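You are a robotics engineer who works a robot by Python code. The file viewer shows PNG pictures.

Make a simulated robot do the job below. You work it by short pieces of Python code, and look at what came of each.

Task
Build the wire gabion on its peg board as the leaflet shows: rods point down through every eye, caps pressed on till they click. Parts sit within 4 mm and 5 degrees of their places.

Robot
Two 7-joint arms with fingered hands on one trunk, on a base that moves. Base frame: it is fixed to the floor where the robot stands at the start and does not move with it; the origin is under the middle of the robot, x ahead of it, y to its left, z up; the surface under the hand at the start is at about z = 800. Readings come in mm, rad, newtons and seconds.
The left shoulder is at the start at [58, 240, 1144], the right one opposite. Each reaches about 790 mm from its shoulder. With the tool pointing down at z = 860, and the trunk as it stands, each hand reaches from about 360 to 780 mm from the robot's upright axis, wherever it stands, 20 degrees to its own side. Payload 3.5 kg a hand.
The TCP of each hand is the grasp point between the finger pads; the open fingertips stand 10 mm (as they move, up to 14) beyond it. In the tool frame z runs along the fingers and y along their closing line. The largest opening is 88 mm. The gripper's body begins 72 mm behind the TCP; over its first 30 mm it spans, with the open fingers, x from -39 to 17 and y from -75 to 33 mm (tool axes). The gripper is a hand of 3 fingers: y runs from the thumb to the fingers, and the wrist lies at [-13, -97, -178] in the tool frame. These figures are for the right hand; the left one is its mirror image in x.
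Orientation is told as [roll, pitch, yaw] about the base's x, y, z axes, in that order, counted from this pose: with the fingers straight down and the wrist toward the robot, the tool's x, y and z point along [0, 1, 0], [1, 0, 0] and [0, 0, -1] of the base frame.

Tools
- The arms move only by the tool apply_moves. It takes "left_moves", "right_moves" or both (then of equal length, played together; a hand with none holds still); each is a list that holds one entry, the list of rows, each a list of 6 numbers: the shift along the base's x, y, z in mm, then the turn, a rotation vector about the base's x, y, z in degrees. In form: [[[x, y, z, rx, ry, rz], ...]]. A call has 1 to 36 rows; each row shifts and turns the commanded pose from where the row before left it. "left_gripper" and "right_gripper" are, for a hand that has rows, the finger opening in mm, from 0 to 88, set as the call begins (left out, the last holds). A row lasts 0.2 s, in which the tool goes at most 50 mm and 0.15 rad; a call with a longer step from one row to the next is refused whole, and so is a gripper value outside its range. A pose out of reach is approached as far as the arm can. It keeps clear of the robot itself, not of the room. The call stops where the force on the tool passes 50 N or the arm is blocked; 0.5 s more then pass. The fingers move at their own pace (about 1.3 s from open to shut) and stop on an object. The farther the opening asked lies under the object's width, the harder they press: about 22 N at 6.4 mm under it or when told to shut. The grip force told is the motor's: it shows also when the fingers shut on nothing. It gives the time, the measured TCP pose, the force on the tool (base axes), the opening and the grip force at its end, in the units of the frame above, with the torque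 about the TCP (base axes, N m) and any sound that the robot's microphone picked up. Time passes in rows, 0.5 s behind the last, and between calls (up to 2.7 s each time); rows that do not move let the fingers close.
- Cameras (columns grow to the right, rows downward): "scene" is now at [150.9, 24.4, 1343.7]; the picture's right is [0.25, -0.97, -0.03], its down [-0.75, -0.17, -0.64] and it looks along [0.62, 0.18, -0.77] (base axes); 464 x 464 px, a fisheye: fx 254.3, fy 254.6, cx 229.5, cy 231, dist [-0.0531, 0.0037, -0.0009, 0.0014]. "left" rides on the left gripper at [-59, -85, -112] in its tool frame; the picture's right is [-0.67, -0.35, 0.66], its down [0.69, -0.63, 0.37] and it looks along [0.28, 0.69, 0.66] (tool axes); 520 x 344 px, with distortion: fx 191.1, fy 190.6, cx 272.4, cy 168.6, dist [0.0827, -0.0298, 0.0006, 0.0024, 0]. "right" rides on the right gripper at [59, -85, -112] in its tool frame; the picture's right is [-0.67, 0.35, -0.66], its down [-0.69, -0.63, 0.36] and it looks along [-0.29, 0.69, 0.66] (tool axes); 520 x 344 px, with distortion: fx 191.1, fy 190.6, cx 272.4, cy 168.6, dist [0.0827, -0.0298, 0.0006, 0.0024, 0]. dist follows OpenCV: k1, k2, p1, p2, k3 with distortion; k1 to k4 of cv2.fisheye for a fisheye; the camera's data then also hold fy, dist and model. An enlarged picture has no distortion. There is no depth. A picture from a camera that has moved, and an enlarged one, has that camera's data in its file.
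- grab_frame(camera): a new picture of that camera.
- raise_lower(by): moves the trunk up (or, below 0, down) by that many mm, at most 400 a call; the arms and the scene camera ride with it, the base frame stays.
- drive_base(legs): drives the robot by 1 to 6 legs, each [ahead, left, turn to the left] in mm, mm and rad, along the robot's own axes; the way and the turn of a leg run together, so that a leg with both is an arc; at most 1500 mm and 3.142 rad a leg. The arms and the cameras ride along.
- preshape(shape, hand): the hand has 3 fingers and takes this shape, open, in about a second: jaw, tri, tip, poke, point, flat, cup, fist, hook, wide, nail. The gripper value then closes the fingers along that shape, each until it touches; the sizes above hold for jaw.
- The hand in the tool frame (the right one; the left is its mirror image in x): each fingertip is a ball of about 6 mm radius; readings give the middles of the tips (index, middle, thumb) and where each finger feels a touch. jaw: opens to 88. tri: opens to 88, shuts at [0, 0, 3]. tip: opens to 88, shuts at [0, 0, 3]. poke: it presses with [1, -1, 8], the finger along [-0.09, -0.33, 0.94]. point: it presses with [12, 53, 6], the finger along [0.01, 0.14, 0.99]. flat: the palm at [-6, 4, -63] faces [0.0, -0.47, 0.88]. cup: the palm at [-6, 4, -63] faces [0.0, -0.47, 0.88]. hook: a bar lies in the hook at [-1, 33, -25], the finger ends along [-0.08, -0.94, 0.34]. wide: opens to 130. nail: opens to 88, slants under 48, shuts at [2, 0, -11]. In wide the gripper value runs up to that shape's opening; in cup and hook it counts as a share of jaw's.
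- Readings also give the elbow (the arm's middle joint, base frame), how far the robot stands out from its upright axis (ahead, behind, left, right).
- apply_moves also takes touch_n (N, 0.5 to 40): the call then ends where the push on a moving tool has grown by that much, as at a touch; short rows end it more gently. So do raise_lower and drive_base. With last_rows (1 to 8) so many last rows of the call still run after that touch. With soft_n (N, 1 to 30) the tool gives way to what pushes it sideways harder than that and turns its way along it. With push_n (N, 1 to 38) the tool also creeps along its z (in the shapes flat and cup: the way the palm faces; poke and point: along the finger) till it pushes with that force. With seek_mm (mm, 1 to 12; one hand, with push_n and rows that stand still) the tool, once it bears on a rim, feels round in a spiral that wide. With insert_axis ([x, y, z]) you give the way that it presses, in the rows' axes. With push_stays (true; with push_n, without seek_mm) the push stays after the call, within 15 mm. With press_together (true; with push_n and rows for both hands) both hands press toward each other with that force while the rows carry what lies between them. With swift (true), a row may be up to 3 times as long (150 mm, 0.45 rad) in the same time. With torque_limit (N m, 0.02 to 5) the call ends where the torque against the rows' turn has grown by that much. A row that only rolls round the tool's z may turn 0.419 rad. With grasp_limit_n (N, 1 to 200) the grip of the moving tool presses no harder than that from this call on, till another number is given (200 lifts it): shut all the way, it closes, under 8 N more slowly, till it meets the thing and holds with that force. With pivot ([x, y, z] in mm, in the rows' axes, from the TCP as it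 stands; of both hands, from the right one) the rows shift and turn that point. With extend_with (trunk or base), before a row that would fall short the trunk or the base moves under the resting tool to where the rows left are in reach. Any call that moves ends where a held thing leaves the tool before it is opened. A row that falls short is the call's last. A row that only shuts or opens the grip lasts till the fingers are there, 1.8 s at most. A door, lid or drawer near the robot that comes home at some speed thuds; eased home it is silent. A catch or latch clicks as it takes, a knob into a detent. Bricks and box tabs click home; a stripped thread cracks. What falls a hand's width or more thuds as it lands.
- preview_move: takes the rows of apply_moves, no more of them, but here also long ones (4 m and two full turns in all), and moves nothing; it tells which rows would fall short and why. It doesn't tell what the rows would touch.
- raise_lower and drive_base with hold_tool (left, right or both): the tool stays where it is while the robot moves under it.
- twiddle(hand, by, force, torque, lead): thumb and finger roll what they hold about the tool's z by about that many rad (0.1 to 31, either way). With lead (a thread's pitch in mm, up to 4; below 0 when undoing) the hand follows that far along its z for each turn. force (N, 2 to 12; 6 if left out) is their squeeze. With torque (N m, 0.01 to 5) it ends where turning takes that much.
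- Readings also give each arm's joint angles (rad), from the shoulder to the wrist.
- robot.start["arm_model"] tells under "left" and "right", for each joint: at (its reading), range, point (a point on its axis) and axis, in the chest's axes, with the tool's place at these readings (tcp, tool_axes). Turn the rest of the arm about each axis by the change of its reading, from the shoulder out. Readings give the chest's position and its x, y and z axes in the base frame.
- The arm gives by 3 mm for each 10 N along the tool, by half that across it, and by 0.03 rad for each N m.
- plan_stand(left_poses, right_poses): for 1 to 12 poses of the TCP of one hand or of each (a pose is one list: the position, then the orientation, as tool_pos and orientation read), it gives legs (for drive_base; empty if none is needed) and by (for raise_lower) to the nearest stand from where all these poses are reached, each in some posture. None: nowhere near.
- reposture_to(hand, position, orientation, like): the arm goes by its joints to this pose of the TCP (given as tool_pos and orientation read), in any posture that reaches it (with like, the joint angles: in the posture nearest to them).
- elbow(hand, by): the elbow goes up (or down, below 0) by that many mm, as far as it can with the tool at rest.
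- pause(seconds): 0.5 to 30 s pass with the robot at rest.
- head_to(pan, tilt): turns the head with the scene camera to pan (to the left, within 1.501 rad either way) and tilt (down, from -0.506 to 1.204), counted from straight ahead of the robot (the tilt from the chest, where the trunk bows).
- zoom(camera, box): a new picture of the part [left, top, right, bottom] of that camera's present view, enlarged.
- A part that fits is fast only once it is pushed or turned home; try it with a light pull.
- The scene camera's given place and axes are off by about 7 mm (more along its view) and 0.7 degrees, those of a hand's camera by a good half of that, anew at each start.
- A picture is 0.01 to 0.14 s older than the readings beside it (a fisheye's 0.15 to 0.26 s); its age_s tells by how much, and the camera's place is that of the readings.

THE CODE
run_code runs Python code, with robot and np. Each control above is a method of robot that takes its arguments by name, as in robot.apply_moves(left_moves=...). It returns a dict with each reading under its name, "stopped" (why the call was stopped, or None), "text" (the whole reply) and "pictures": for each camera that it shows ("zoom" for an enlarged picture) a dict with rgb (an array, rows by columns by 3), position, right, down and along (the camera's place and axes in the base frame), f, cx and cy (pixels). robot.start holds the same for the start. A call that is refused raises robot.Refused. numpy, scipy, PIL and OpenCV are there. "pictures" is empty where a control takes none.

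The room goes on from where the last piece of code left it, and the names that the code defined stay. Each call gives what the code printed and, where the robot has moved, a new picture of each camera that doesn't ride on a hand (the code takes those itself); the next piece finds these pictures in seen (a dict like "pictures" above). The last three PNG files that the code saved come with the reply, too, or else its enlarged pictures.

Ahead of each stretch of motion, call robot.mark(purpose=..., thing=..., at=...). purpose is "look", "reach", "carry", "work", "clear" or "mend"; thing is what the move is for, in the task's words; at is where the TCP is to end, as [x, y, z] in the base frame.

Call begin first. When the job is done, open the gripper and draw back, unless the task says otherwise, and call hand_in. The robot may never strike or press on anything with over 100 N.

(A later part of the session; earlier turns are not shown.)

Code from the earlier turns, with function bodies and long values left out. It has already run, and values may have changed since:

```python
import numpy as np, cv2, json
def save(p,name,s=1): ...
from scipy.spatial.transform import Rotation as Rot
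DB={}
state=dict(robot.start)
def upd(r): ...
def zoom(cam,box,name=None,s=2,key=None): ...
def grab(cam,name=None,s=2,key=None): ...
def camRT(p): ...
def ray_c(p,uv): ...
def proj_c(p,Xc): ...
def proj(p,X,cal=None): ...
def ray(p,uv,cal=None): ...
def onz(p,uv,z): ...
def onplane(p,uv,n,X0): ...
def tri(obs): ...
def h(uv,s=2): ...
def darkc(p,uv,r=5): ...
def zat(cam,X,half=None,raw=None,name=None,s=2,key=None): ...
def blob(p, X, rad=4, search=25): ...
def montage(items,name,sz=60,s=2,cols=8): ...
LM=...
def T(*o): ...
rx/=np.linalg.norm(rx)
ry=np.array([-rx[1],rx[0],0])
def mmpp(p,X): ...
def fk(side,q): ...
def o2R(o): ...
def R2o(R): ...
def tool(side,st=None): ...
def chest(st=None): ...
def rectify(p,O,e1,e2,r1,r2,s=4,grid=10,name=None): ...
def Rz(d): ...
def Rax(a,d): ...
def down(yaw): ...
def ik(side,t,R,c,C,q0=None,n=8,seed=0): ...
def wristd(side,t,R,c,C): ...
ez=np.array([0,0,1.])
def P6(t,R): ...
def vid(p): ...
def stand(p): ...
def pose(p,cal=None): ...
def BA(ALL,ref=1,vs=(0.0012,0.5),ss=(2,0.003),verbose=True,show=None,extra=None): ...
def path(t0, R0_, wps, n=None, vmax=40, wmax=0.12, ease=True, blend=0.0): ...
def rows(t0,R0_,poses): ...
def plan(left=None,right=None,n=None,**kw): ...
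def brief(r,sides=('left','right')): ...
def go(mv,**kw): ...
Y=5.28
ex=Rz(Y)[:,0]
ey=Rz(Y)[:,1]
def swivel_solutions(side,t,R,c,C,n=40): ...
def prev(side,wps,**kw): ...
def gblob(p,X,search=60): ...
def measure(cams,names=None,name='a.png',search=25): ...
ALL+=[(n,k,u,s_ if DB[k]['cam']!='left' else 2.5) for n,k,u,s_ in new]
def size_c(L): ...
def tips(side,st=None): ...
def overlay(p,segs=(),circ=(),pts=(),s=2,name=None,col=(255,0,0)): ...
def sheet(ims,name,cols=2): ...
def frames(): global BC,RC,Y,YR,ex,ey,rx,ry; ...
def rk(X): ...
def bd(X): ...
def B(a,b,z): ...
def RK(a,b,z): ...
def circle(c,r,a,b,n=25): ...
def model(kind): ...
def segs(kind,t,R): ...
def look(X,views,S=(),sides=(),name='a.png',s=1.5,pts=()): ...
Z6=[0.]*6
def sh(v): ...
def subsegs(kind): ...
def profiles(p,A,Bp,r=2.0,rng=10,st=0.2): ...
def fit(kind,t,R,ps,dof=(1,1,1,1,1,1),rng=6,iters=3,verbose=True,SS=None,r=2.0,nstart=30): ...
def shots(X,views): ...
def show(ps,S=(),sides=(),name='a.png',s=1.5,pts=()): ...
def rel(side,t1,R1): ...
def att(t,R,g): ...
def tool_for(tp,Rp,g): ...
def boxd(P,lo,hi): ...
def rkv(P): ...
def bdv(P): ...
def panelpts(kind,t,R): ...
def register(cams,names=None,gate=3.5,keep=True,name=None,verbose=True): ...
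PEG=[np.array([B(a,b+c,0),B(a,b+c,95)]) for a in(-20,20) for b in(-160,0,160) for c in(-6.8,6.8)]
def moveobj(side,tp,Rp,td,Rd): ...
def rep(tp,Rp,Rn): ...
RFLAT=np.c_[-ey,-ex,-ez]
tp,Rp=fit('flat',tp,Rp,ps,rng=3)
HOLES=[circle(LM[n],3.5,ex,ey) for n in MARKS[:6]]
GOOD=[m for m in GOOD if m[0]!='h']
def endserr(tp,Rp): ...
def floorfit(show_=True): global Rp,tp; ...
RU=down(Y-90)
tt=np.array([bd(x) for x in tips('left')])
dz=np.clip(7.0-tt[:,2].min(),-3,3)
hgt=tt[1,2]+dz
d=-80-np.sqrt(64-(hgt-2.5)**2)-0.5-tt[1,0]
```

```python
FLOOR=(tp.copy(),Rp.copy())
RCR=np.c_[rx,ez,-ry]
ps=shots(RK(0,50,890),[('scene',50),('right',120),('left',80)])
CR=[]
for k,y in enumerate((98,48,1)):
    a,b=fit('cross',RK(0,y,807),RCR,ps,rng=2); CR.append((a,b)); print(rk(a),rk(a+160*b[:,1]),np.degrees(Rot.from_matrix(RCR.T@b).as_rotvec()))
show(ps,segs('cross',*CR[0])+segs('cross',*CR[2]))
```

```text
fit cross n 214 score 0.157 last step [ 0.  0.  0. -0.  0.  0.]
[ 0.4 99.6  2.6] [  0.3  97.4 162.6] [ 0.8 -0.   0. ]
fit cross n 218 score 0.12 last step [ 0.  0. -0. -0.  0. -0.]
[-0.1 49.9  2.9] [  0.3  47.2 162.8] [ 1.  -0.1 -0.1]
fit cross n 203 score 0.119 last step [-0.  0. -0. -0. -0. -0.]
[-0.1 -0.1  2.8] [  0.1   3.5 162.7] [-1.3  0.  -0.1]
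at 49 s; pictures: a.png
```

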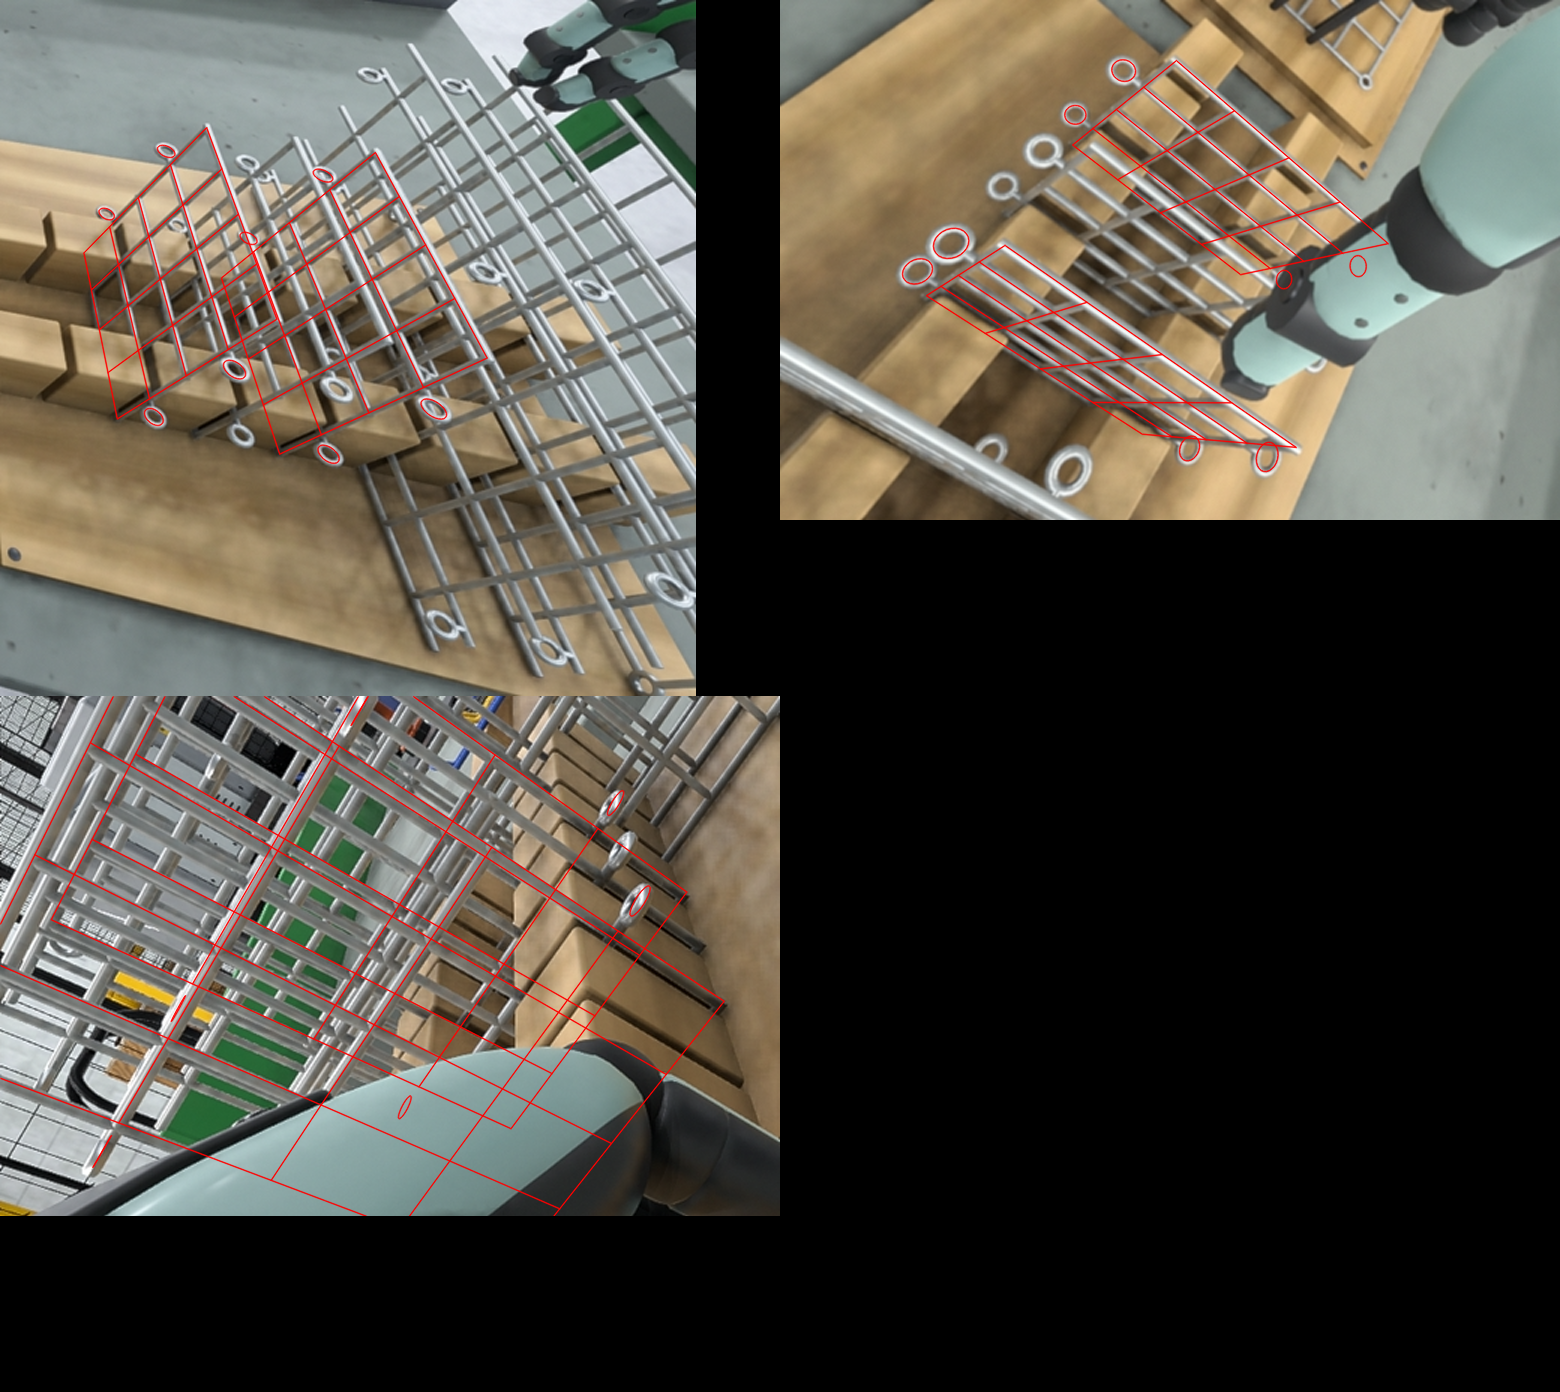

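```python
RY=down(YR+90)
def crossgrip(k):
    a,b=CR[k]; top=a+160*b[:,1]; return top+RY@np.array([1.5,0.5,0])+0.5*ez*(-1)
G=crossgrip(0); print(G)
t,R=tool('left')
WL=(np.array([400,600,1110.]),down(-60))
robot.mark(purpose='reach',thing='cross panel',at=G.tolist())
mv=plan(left=[(t-6*ex+25*ez,R),(np.array([445,215,980.]),R),(np.array([420,400,1100.]),down(-72)),WL],right=[(G+60*ez,RY),(G+22*ez,RY)],vmax=42,blend=0.6)
pv=robot.preview_move(**mv)['text']; print(pv)
if pv.startswith('every'):
    r=go(mv,left_gripper=22,right_gripper=20)
    register(['scene','right','left'])
    ps=shots(RK(0,98,930),[('scene',39),('right',130),('left',44)])
    a,b=fit('cross',*CR[0],ps,rng=2); print(rk(a),rk(a+160*b[:,1])); print([rk(x) for x in tips('right')])
    show(ps,segs('cross',a,b),['right'])
```

```text
[586.6 -66.5 968. ]
every row is in reach
left fingertips at the last pose, as now bent (base frame): [[399.0, 589.0, 1107.0], [411.0, 595.0, 1107.0], [394.0, 608.0, 1107.0]]
right fingertips at the last pose, as now bent (base frame): [[577.0, -17.0, 989.0], [591.0, -15.0, 988.0], [591.0, -116.0, 990.0]]
stopped: None clock 53.0
left [399.9, 600.6, 1109.5] [0.23, -0.06, -60.05] F [0.2, -0.4, -0.9] M [0.01, 0.0, 0.0] w 21.5 g 0.1 q [1.981, 2.168, -1.642, 1.962, 2.864, -1.6, -0.49] elb [75.6, 689.7, 1236.8]
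right [587.0, -66.3, 989.9] [0.0, -0.06, 95.4] F [0.1, -0.2, -0.1] M [0.0, 0.01, -0.02] w 20.1 g 0.2 q [1.272, 1.456, -1.089, 1.705, -1.302, 1.431, 1.58] elb [357.8, -311.3, 1184.3]
  > left joints allow a turn about the tool's z of: [0.0, -2.269]
  > right joints allow a turn about the tool's z of: [0.873, -5.236]
scene fix [-0.6  0.1 -0.2] [-0.1 -0.   0.3] {'sFL': 0.2, 'sFR': 0.2, 'sBL': 0.1, 'sBR': 0.2, 'rFL': 0.1, 'rFR': 0.3, 'rBL': 0.0, 'bFL': 0.1, 'bFR': 0.1, 'bBR': 0.2}
right fix [-1.1 -0.2  0.2] [ 0.5 -1.4  0.1] {'sFL': 0.1, 'sFR': 0.2, 'rFL': 0.1, 'rBL': 0.1, 'bFR': 0.0, 'bBR': 0.1}
left fix [-0.3 -1.  -0.3] [-0.4  0.1  0.1] {'sFL': 0.3, 'sFR': 0.4, 'sBL': 0.4, 'rFL': 0.2, 'bFL': 0.6, 'bFR': 0.1}
fit cross n 221 score 0.229 last step [ 0.  0. -0. -0.  0. -0.]
[ 0.2 99.7  2.2] [  0.2  96.9 162.2]
[array([ -5.8, 113.9, 181.7]), array([  8.3, 113.9, 181.5]), array([ -0.4,  82.9, 181.2])]
at 53 s; pictures: scene, a.png
```

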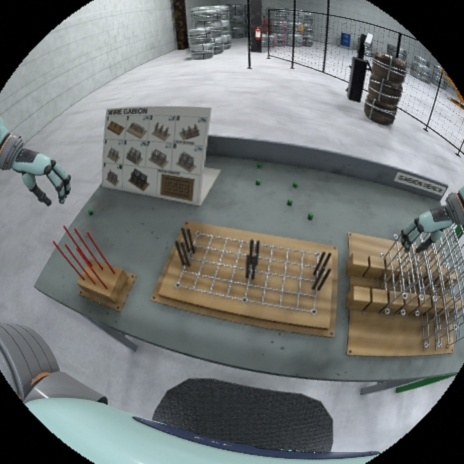

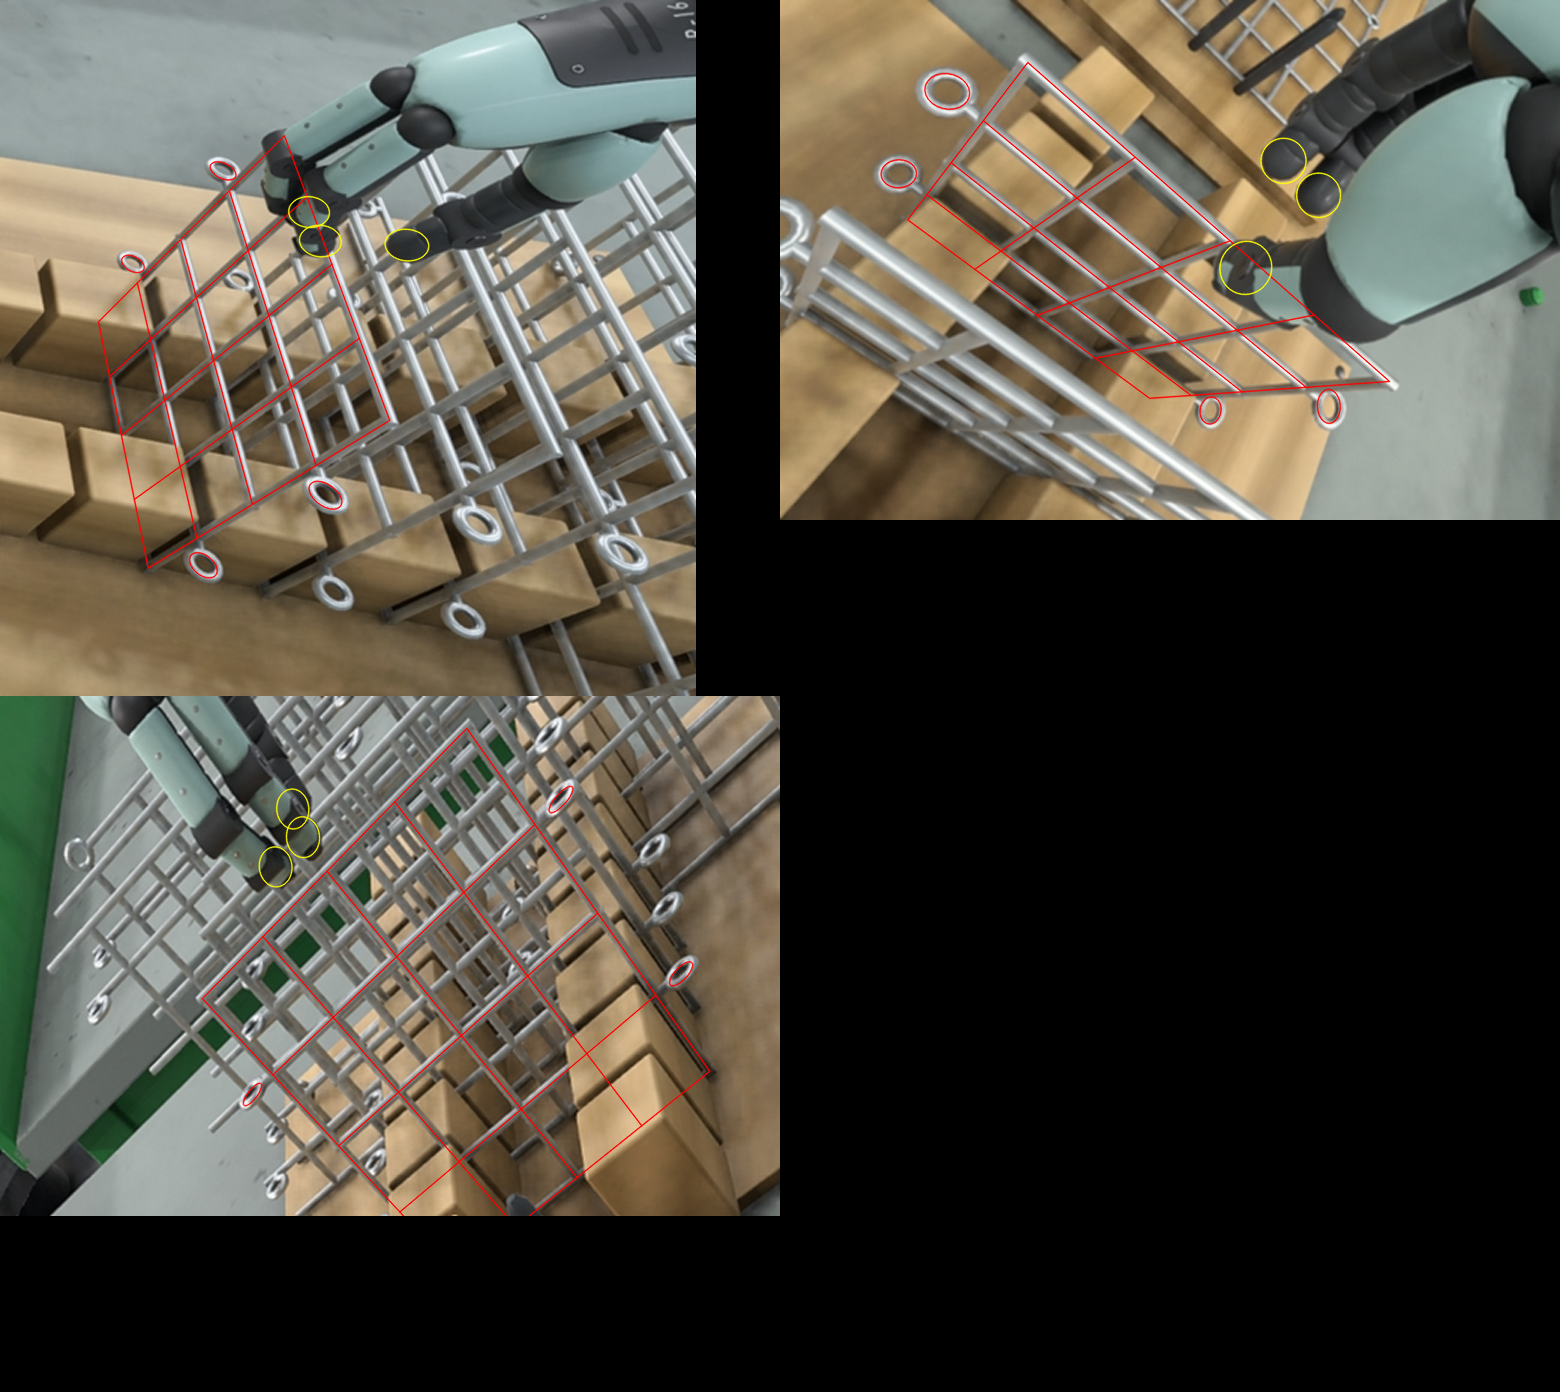

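```python
r=go({'right_moves':[[sh(-0.8*rx+0.4*ry-12*ez),sh(-8*ez),sh(-3.3*ez)]]})
print([rk(x) for x in tips('right')])
r=go({'right_moves':[[Z6,Z6]]},right_gripper=0,grasp_limit_n=8); print(state['right_fingertips'])
robot.mark(purpose='carry',thing='cross panel',at=B(0,160,166).tolist())
r=go({'right_moves':[[sh(4*ez),sh(10*ez),sh(10*ez),Z6,Z6,Z6]]}); print(state['right_fingertips'])
ps=shots(RK(0,98,950),[('scene',39),('right',130),('left',44)])+[zat('right',tool('right')[0],half=45)]
a,b=fit('cross',a+24*ez,b,ps,rng=4); print(rk(a),rk(a+160*b[:,1]),np.degrees(Rot.from_matrix(RCR.T@b).as_rotvec()),rel('right',a+160*b[:,1],b)[0])
show(ps,segs('cross',a,b),['right'])
```

```text
stopped: None clock 54.0
right [585.8, -65.3, 966.2] [0.0, -0.06, 95.4] F [-1.0, -0.1, 0.1] M [-0.02, 0.01, 0.01] w 20.1 g 0.2 q [1.23, 1.44, -1.098, 1.709, -1.304, 1.379, 1.576] elb [359.3, -309.5, 1174.6]
  > right joints allow a turn about the tool's z of: [0.873, -5.236]
[array([ -6.9, 115. , 158. ]), array([  7.2, 115. , 157.8]), array([ -1.5,  84. , 157.5])]
stopped: None clock 56.1
right [586.1, -66.0, 967.5] [0.0, -0.06, 95.4] F [-0.3, 0.7, 0.4] M [-0.01, 0.03, -0.02] w 0.2 g 8.3 q [1.229, 1.443, -1.098, 1.714, -1.304, 1.377, 1.578] elb [361.4, -312.4, 1172.0]
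  > left_mean force: [0.11, -0.01, -0.12]
  > right_mean force: [-0.26, -0.02, -0.03]
  > right_touch: [[5.0, 2.1, -2.8], [-6.9, 1.3, -1.4], [1.5, -1.6, -2.6]]
  > right joints allow a turn about the tool's z of: [0.873, -5.236]
[[4.6, 3.3, 3.2], [-10.3, 0.6, 2.7], [1.8, -3.3, 1.5]]
stopped: None clock 57.4
right [585.3, -65.7, 991.9] [0.0, -0.06, 95.4] F [0.8, 0.1, -1.0] M [0.01, 0.0, 0.0] w 0.2 g 7.1 q [1.271, 1.461, -1.082, 1.712, -1.304, 1.433, 1.583] elb [357.7, -307.2, 1179.5]
  > left_mean force: [-0.09, 0.11, -0.21]
  > right_mean force: [0.01, -0.1, -1.52]
  > right_touch: [[5.5, 1.6, -3.3], [-6.7, 1.4, -0.4], [0.8, -0.8, -3.3]]
  > right joints allow a turn about the tool's z of: [0.873, -5.236]
[[4.6, 3.3, 3.2], [-10.3, 0.6, 2.7], [1.8, -3.3, 1.5]]
fit cross n 234 score 0.249 last step [ 0.  0. -0.  0.  0.  0.]
[ -1.6 100.3  32.5] [ -0.2  99.3 192.5] [ 0.4  0.8 -0.5] [-2.2  0.5 -6.5]
at 57 s; pictures: scene, a.png
```

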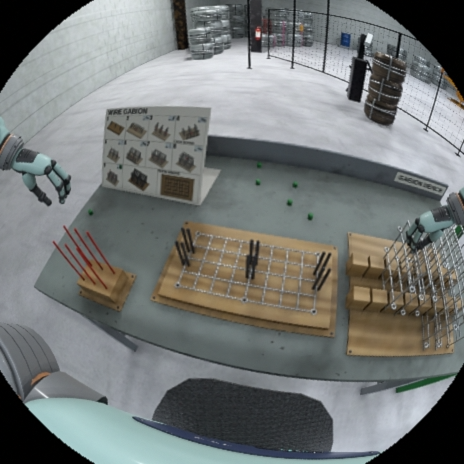

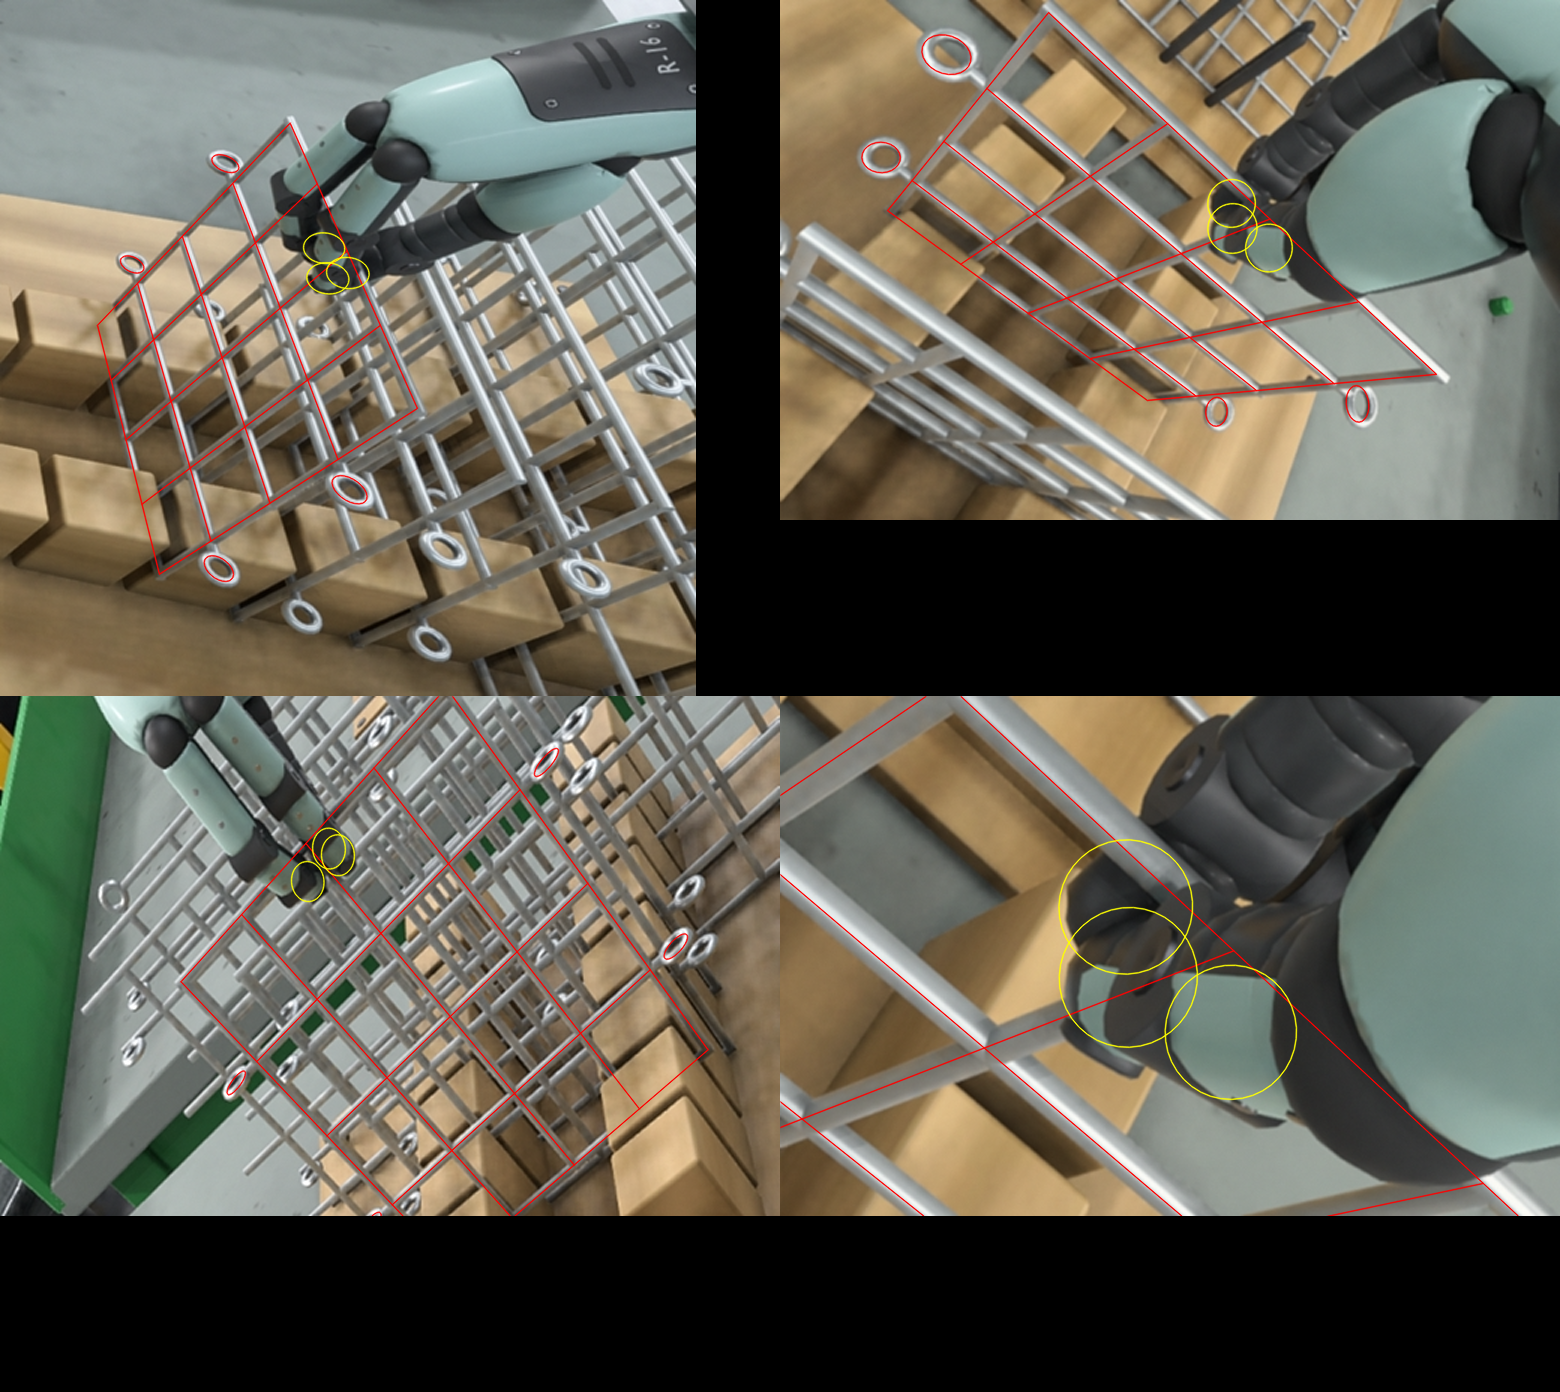

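```python
RCB=np.c_[ex,ez,-ey]
def carry_cross(a,b,u):
    t,R=tool('right'); g=rel('right',a,b)
    tT,RT=tool_for(B(0,u,104),RCB,g); RT=Rz(Y-YR-np.degrees(Rot.from_matrix(RCR.T@b).as_rotvec())[1])@R; tT=B(0,u,104)-RT@g[0]
    wps=[(np.r_[t[:2],t[2]+45],R),(np.r_[t[:2]+(tT-t)[:2]/np.linalg.norm((tT-t)[:2])*70,tT[2]+12],R),(tT+10*ez-45*ey,RT),(tT,RT)]
    mv=plan(right=wps,vmax=32,blend=1.0); pv=robot.preview_move(**mv)['text']; print(pv.split('\n')[0])
    if not pv.startswith('every'): return None
    mv['right_moves'][0]+=[Z6]
    r=go(mv); return att(*tool('right'),g)
def crossfit(a,b,u,rng=5,show_=True,extra=()):
    register(['scene','right','left'],verbose=False); c_=a+80*b[:,1]
    ps=shots(c_,[('scene',45),('right',130),('left',60)])
    a,b=fit('cross',a,b,ps,rng=rng); report_cross(a,b,u)
    if show_: show(ps,segs('cross',a,b)+list(extra))
    return a,b,ps
def report_cross(a,b,u):
    print('bottom',bd(a)-[0,u,0],'top',bd(a+160*b[:,1])-[0,u,0],'rot',np.degrees(Rot.from_matrix(RCB.T@b).as_rotvec()).round(2).tolist())
o=carry_cross(a,b,160)
if o is not None: a,b,ps=crossfit(*o,160)
```

```text
every row is in reach
stopped: None clock 62.4
right [534.0, 431.4, 1078.0] [0.11, 0.23, 94.48] F [0.3, -0.6, -1.9] M [0.01, 0.01, -0.01] w 0.2 g 8.1 q [1.936, 0.18, -1.199, 1.03, -1.604, 1.272, 2.457] elb [461.7, 62.8, 1216.3]
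  > right_touch: [[1.9, 0.6, -2.0], [-6.0, 0.6, 2.1], [-1.0, -2.7, -0.8]]
  > right joints allow a turn about the tool's z of: [0.349, -0.349]
fit cross n 214 score 0.121 last step [ 0.1 -0.3  0.5  0.8  0.1 -0.2]
bottom [ -4.8   3.2 103.3] top [  5.6  -6.  262.7] rot [3.9, 19.55, -3.13]
at 62 s; pictures: scene, a.png
```

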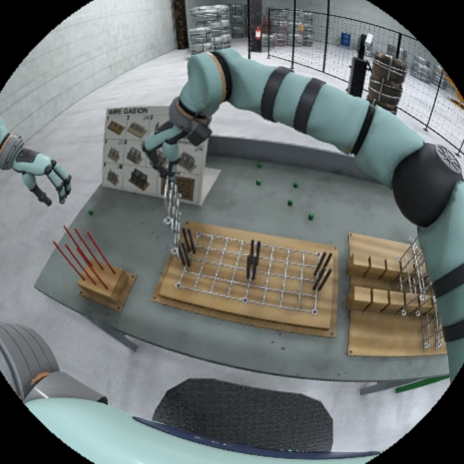

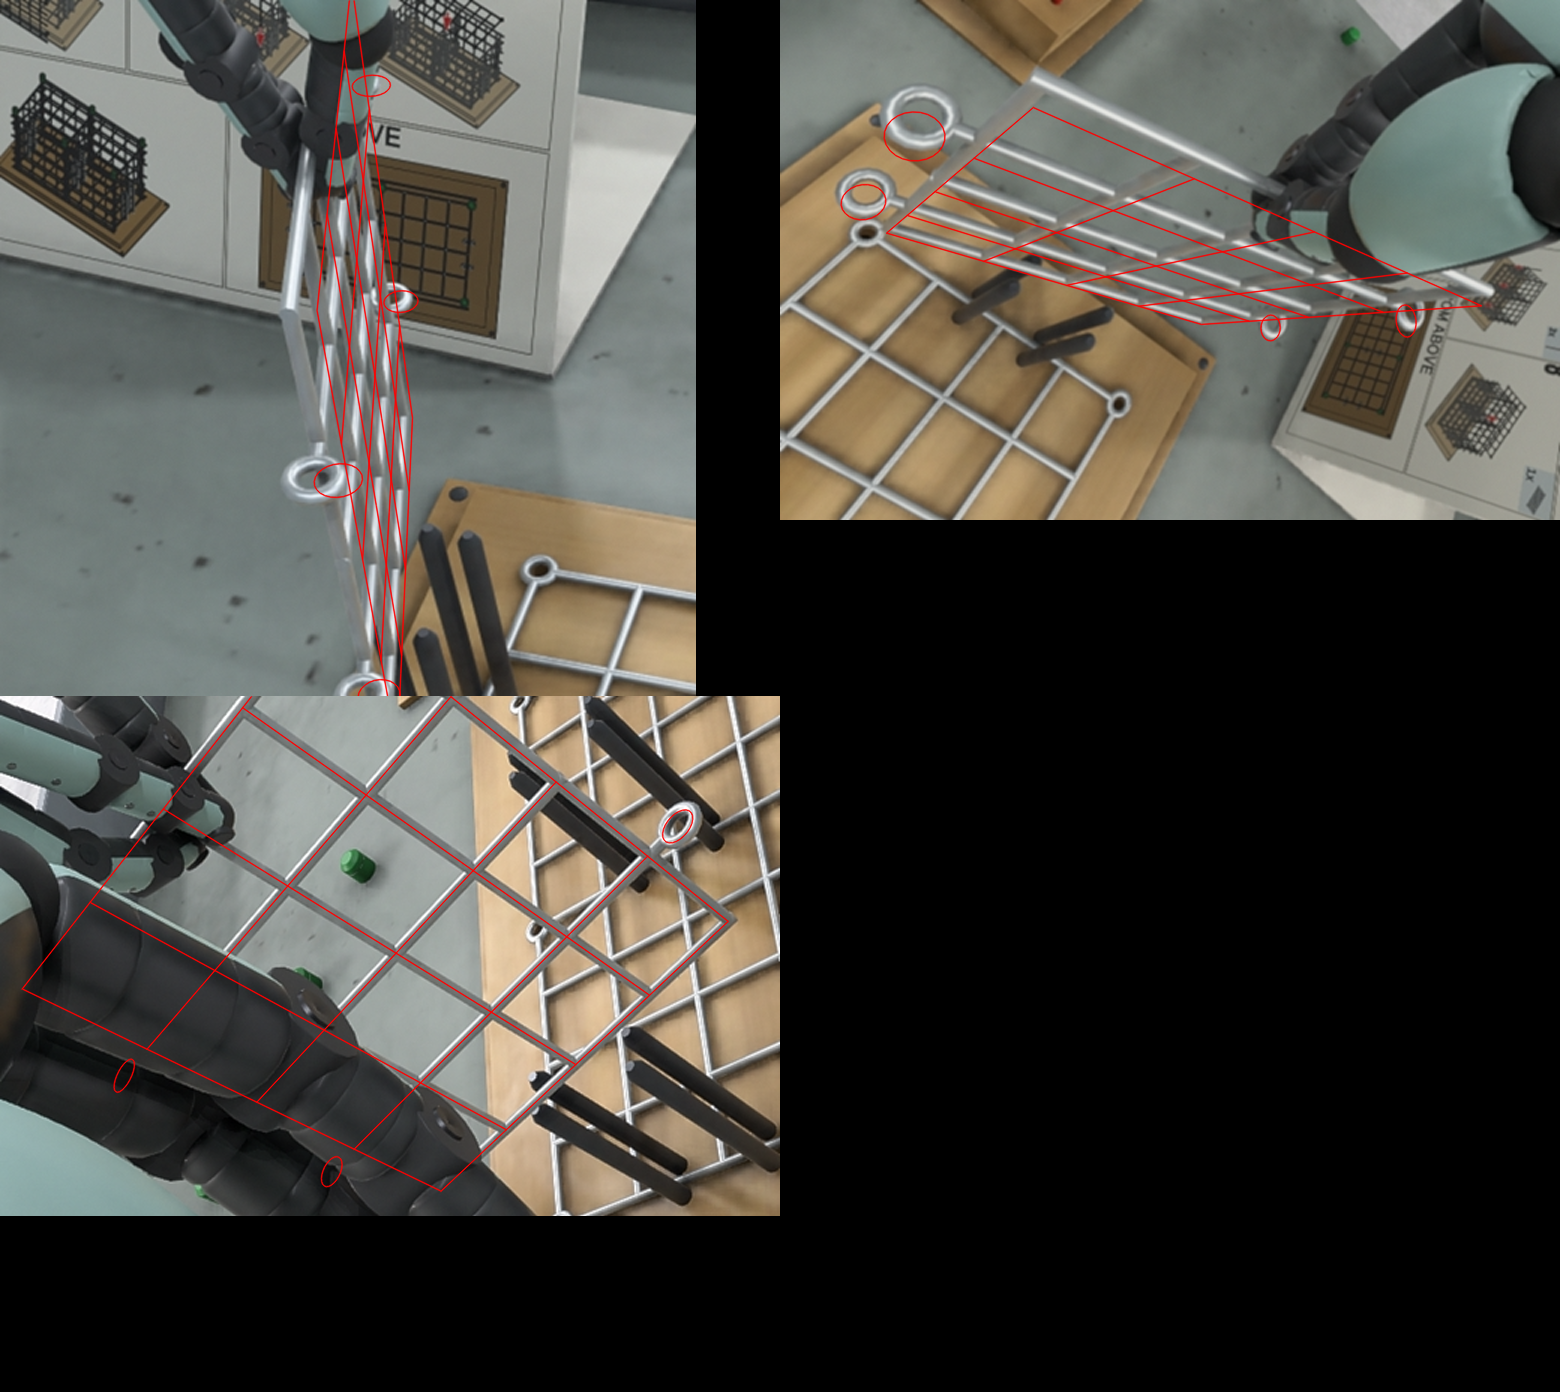

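```python
t,R=tool('right')
b0=Rz(18)@RCB; a0=t+8*ez-160*b0[:,1]
a,b,ps=crossfit(a0,b0,160,rng=6)
print(state['right_fingertips'], rel('right',a+160*b[:,1],b)[0])
show([zat('left',t,half=25),zat('scene',t,half=20),zat('right',t,half=45)],[],['right'],name='b.png')
```

```text
fit cross n 215 score 0.15 last step [-0.  0. -0.  0. -0. -0.]
bottom [ -6.6   5.3 106. ] top [  2.3  -1.5 265.6] rot [2.93, 19.56, -2.73]
[[4.1, -0.1, 2.9], [-8.6, 1.1, 3.1], [0.3, -3.1, 1.6]] [-1.7 -0.2 -7.1]
at 62 s; pictures: a.png, b.png
```

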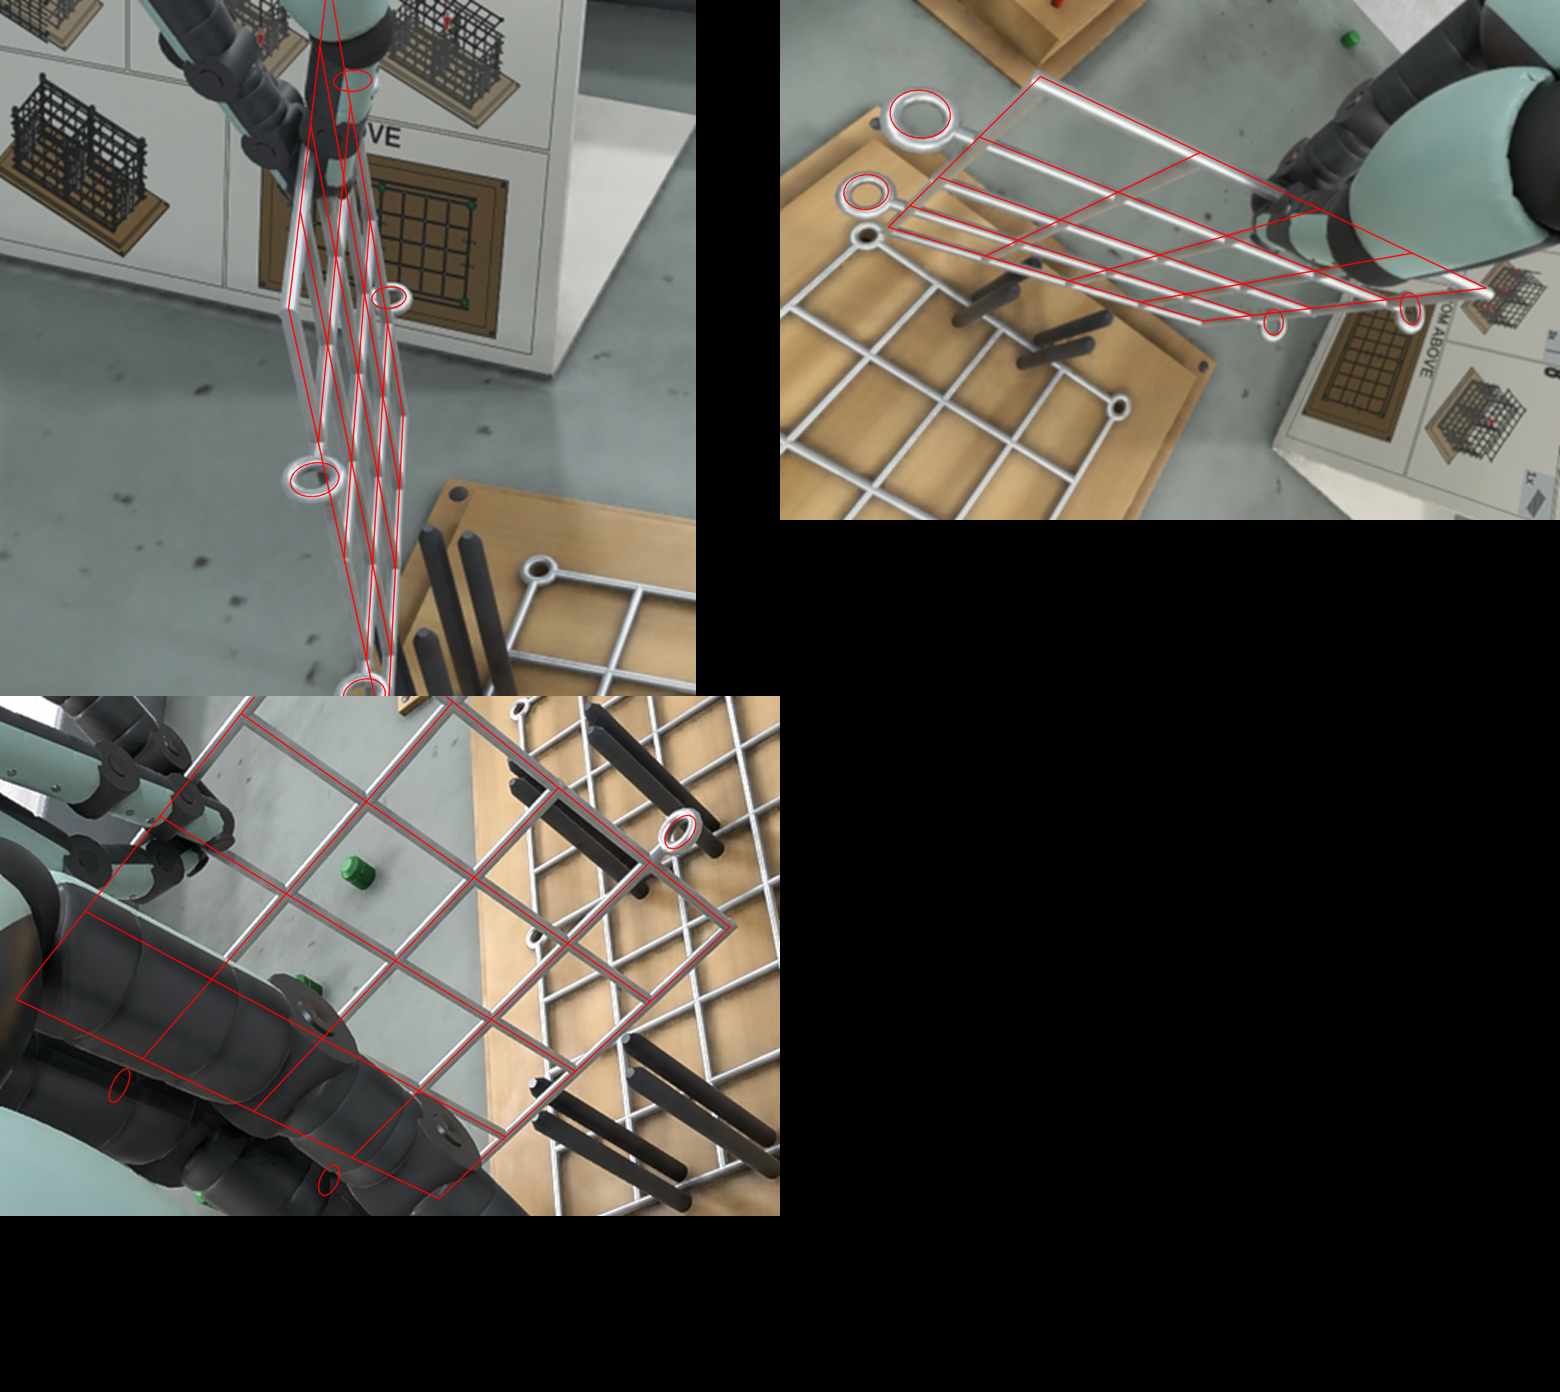

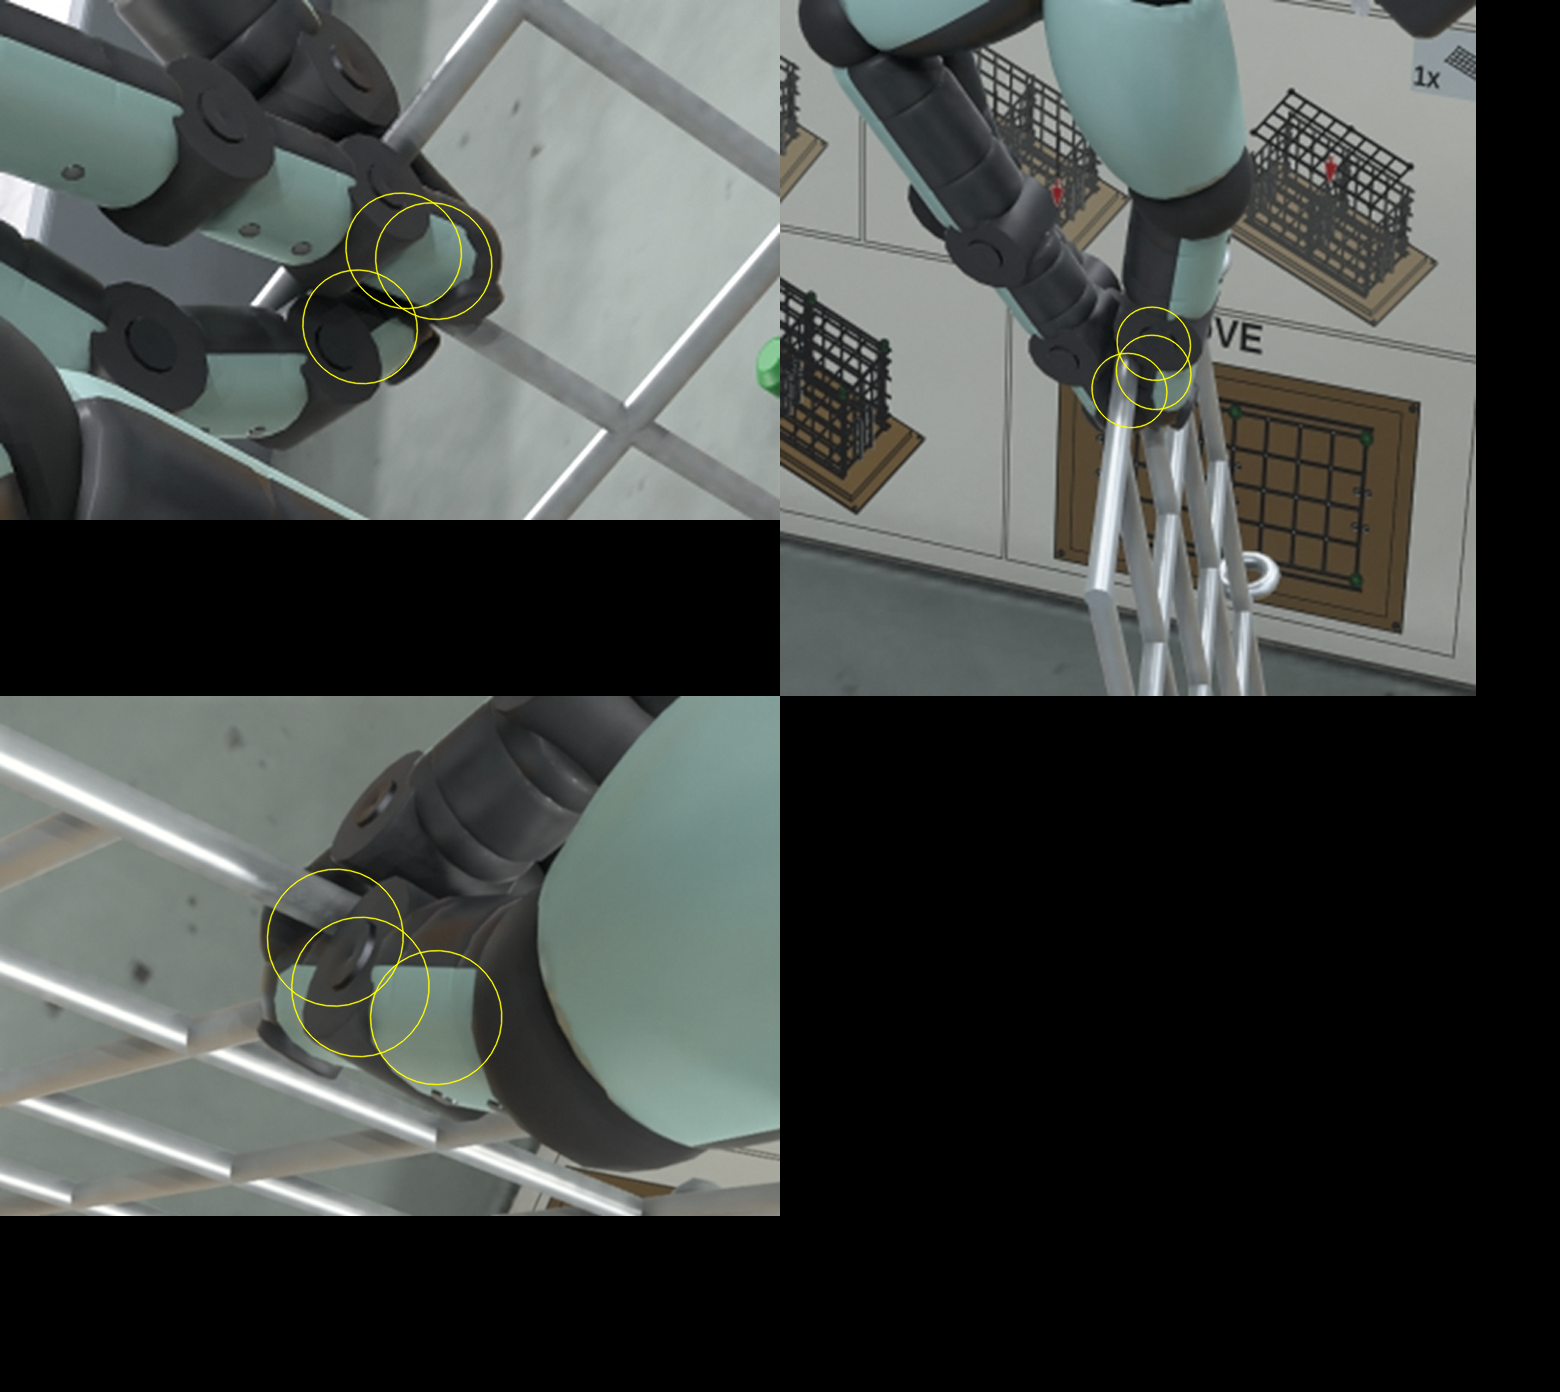

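```python
mv=plan(right=[moveobj('right',a,b,B(0,160,101),RCB)],vmax=10,wmax=0.08); pv=robot.preview_move(**mv)['text']; print(pv.split('\n')[0])
if pv.startswith('every'):
    r=go(mv)
    a,b,ps=crossfit(B(0,160,101),RCB,160,rng=6,extra=PEG)
```

```text
every row is in reach
stopped: None clock 64.1
right [530.0, 433.2, 1070.4] [-3.21, 2.35, 74.89] F [-1.0, -0.6, -1.1] M [0.0, 0.0, 0.01] w 0.2 g 8.0 q [1.962, 0.19, -1.239, 1.182, -1.911, 1.255, 3.007] elb [462.3, 61.9, 1228.7]
  > right_touch: [[2.7, 0.5, -1.8], [-6.3, 1.0, 1.4], [-0.4, -3.0, -0.5]]
  > right joints allow a turn about the tool's z of: [0.0, -0.698]
fit cross n 217 score 0.227 last step [ 0.  0. -0. -0.  0. -0.]
bottom [ -0.5   3.7 100.4] top [  0.6  -1.1 260.3] rot [1.72, 0.09, -0.41]
at 64 s; pictures: scene, a.png
```

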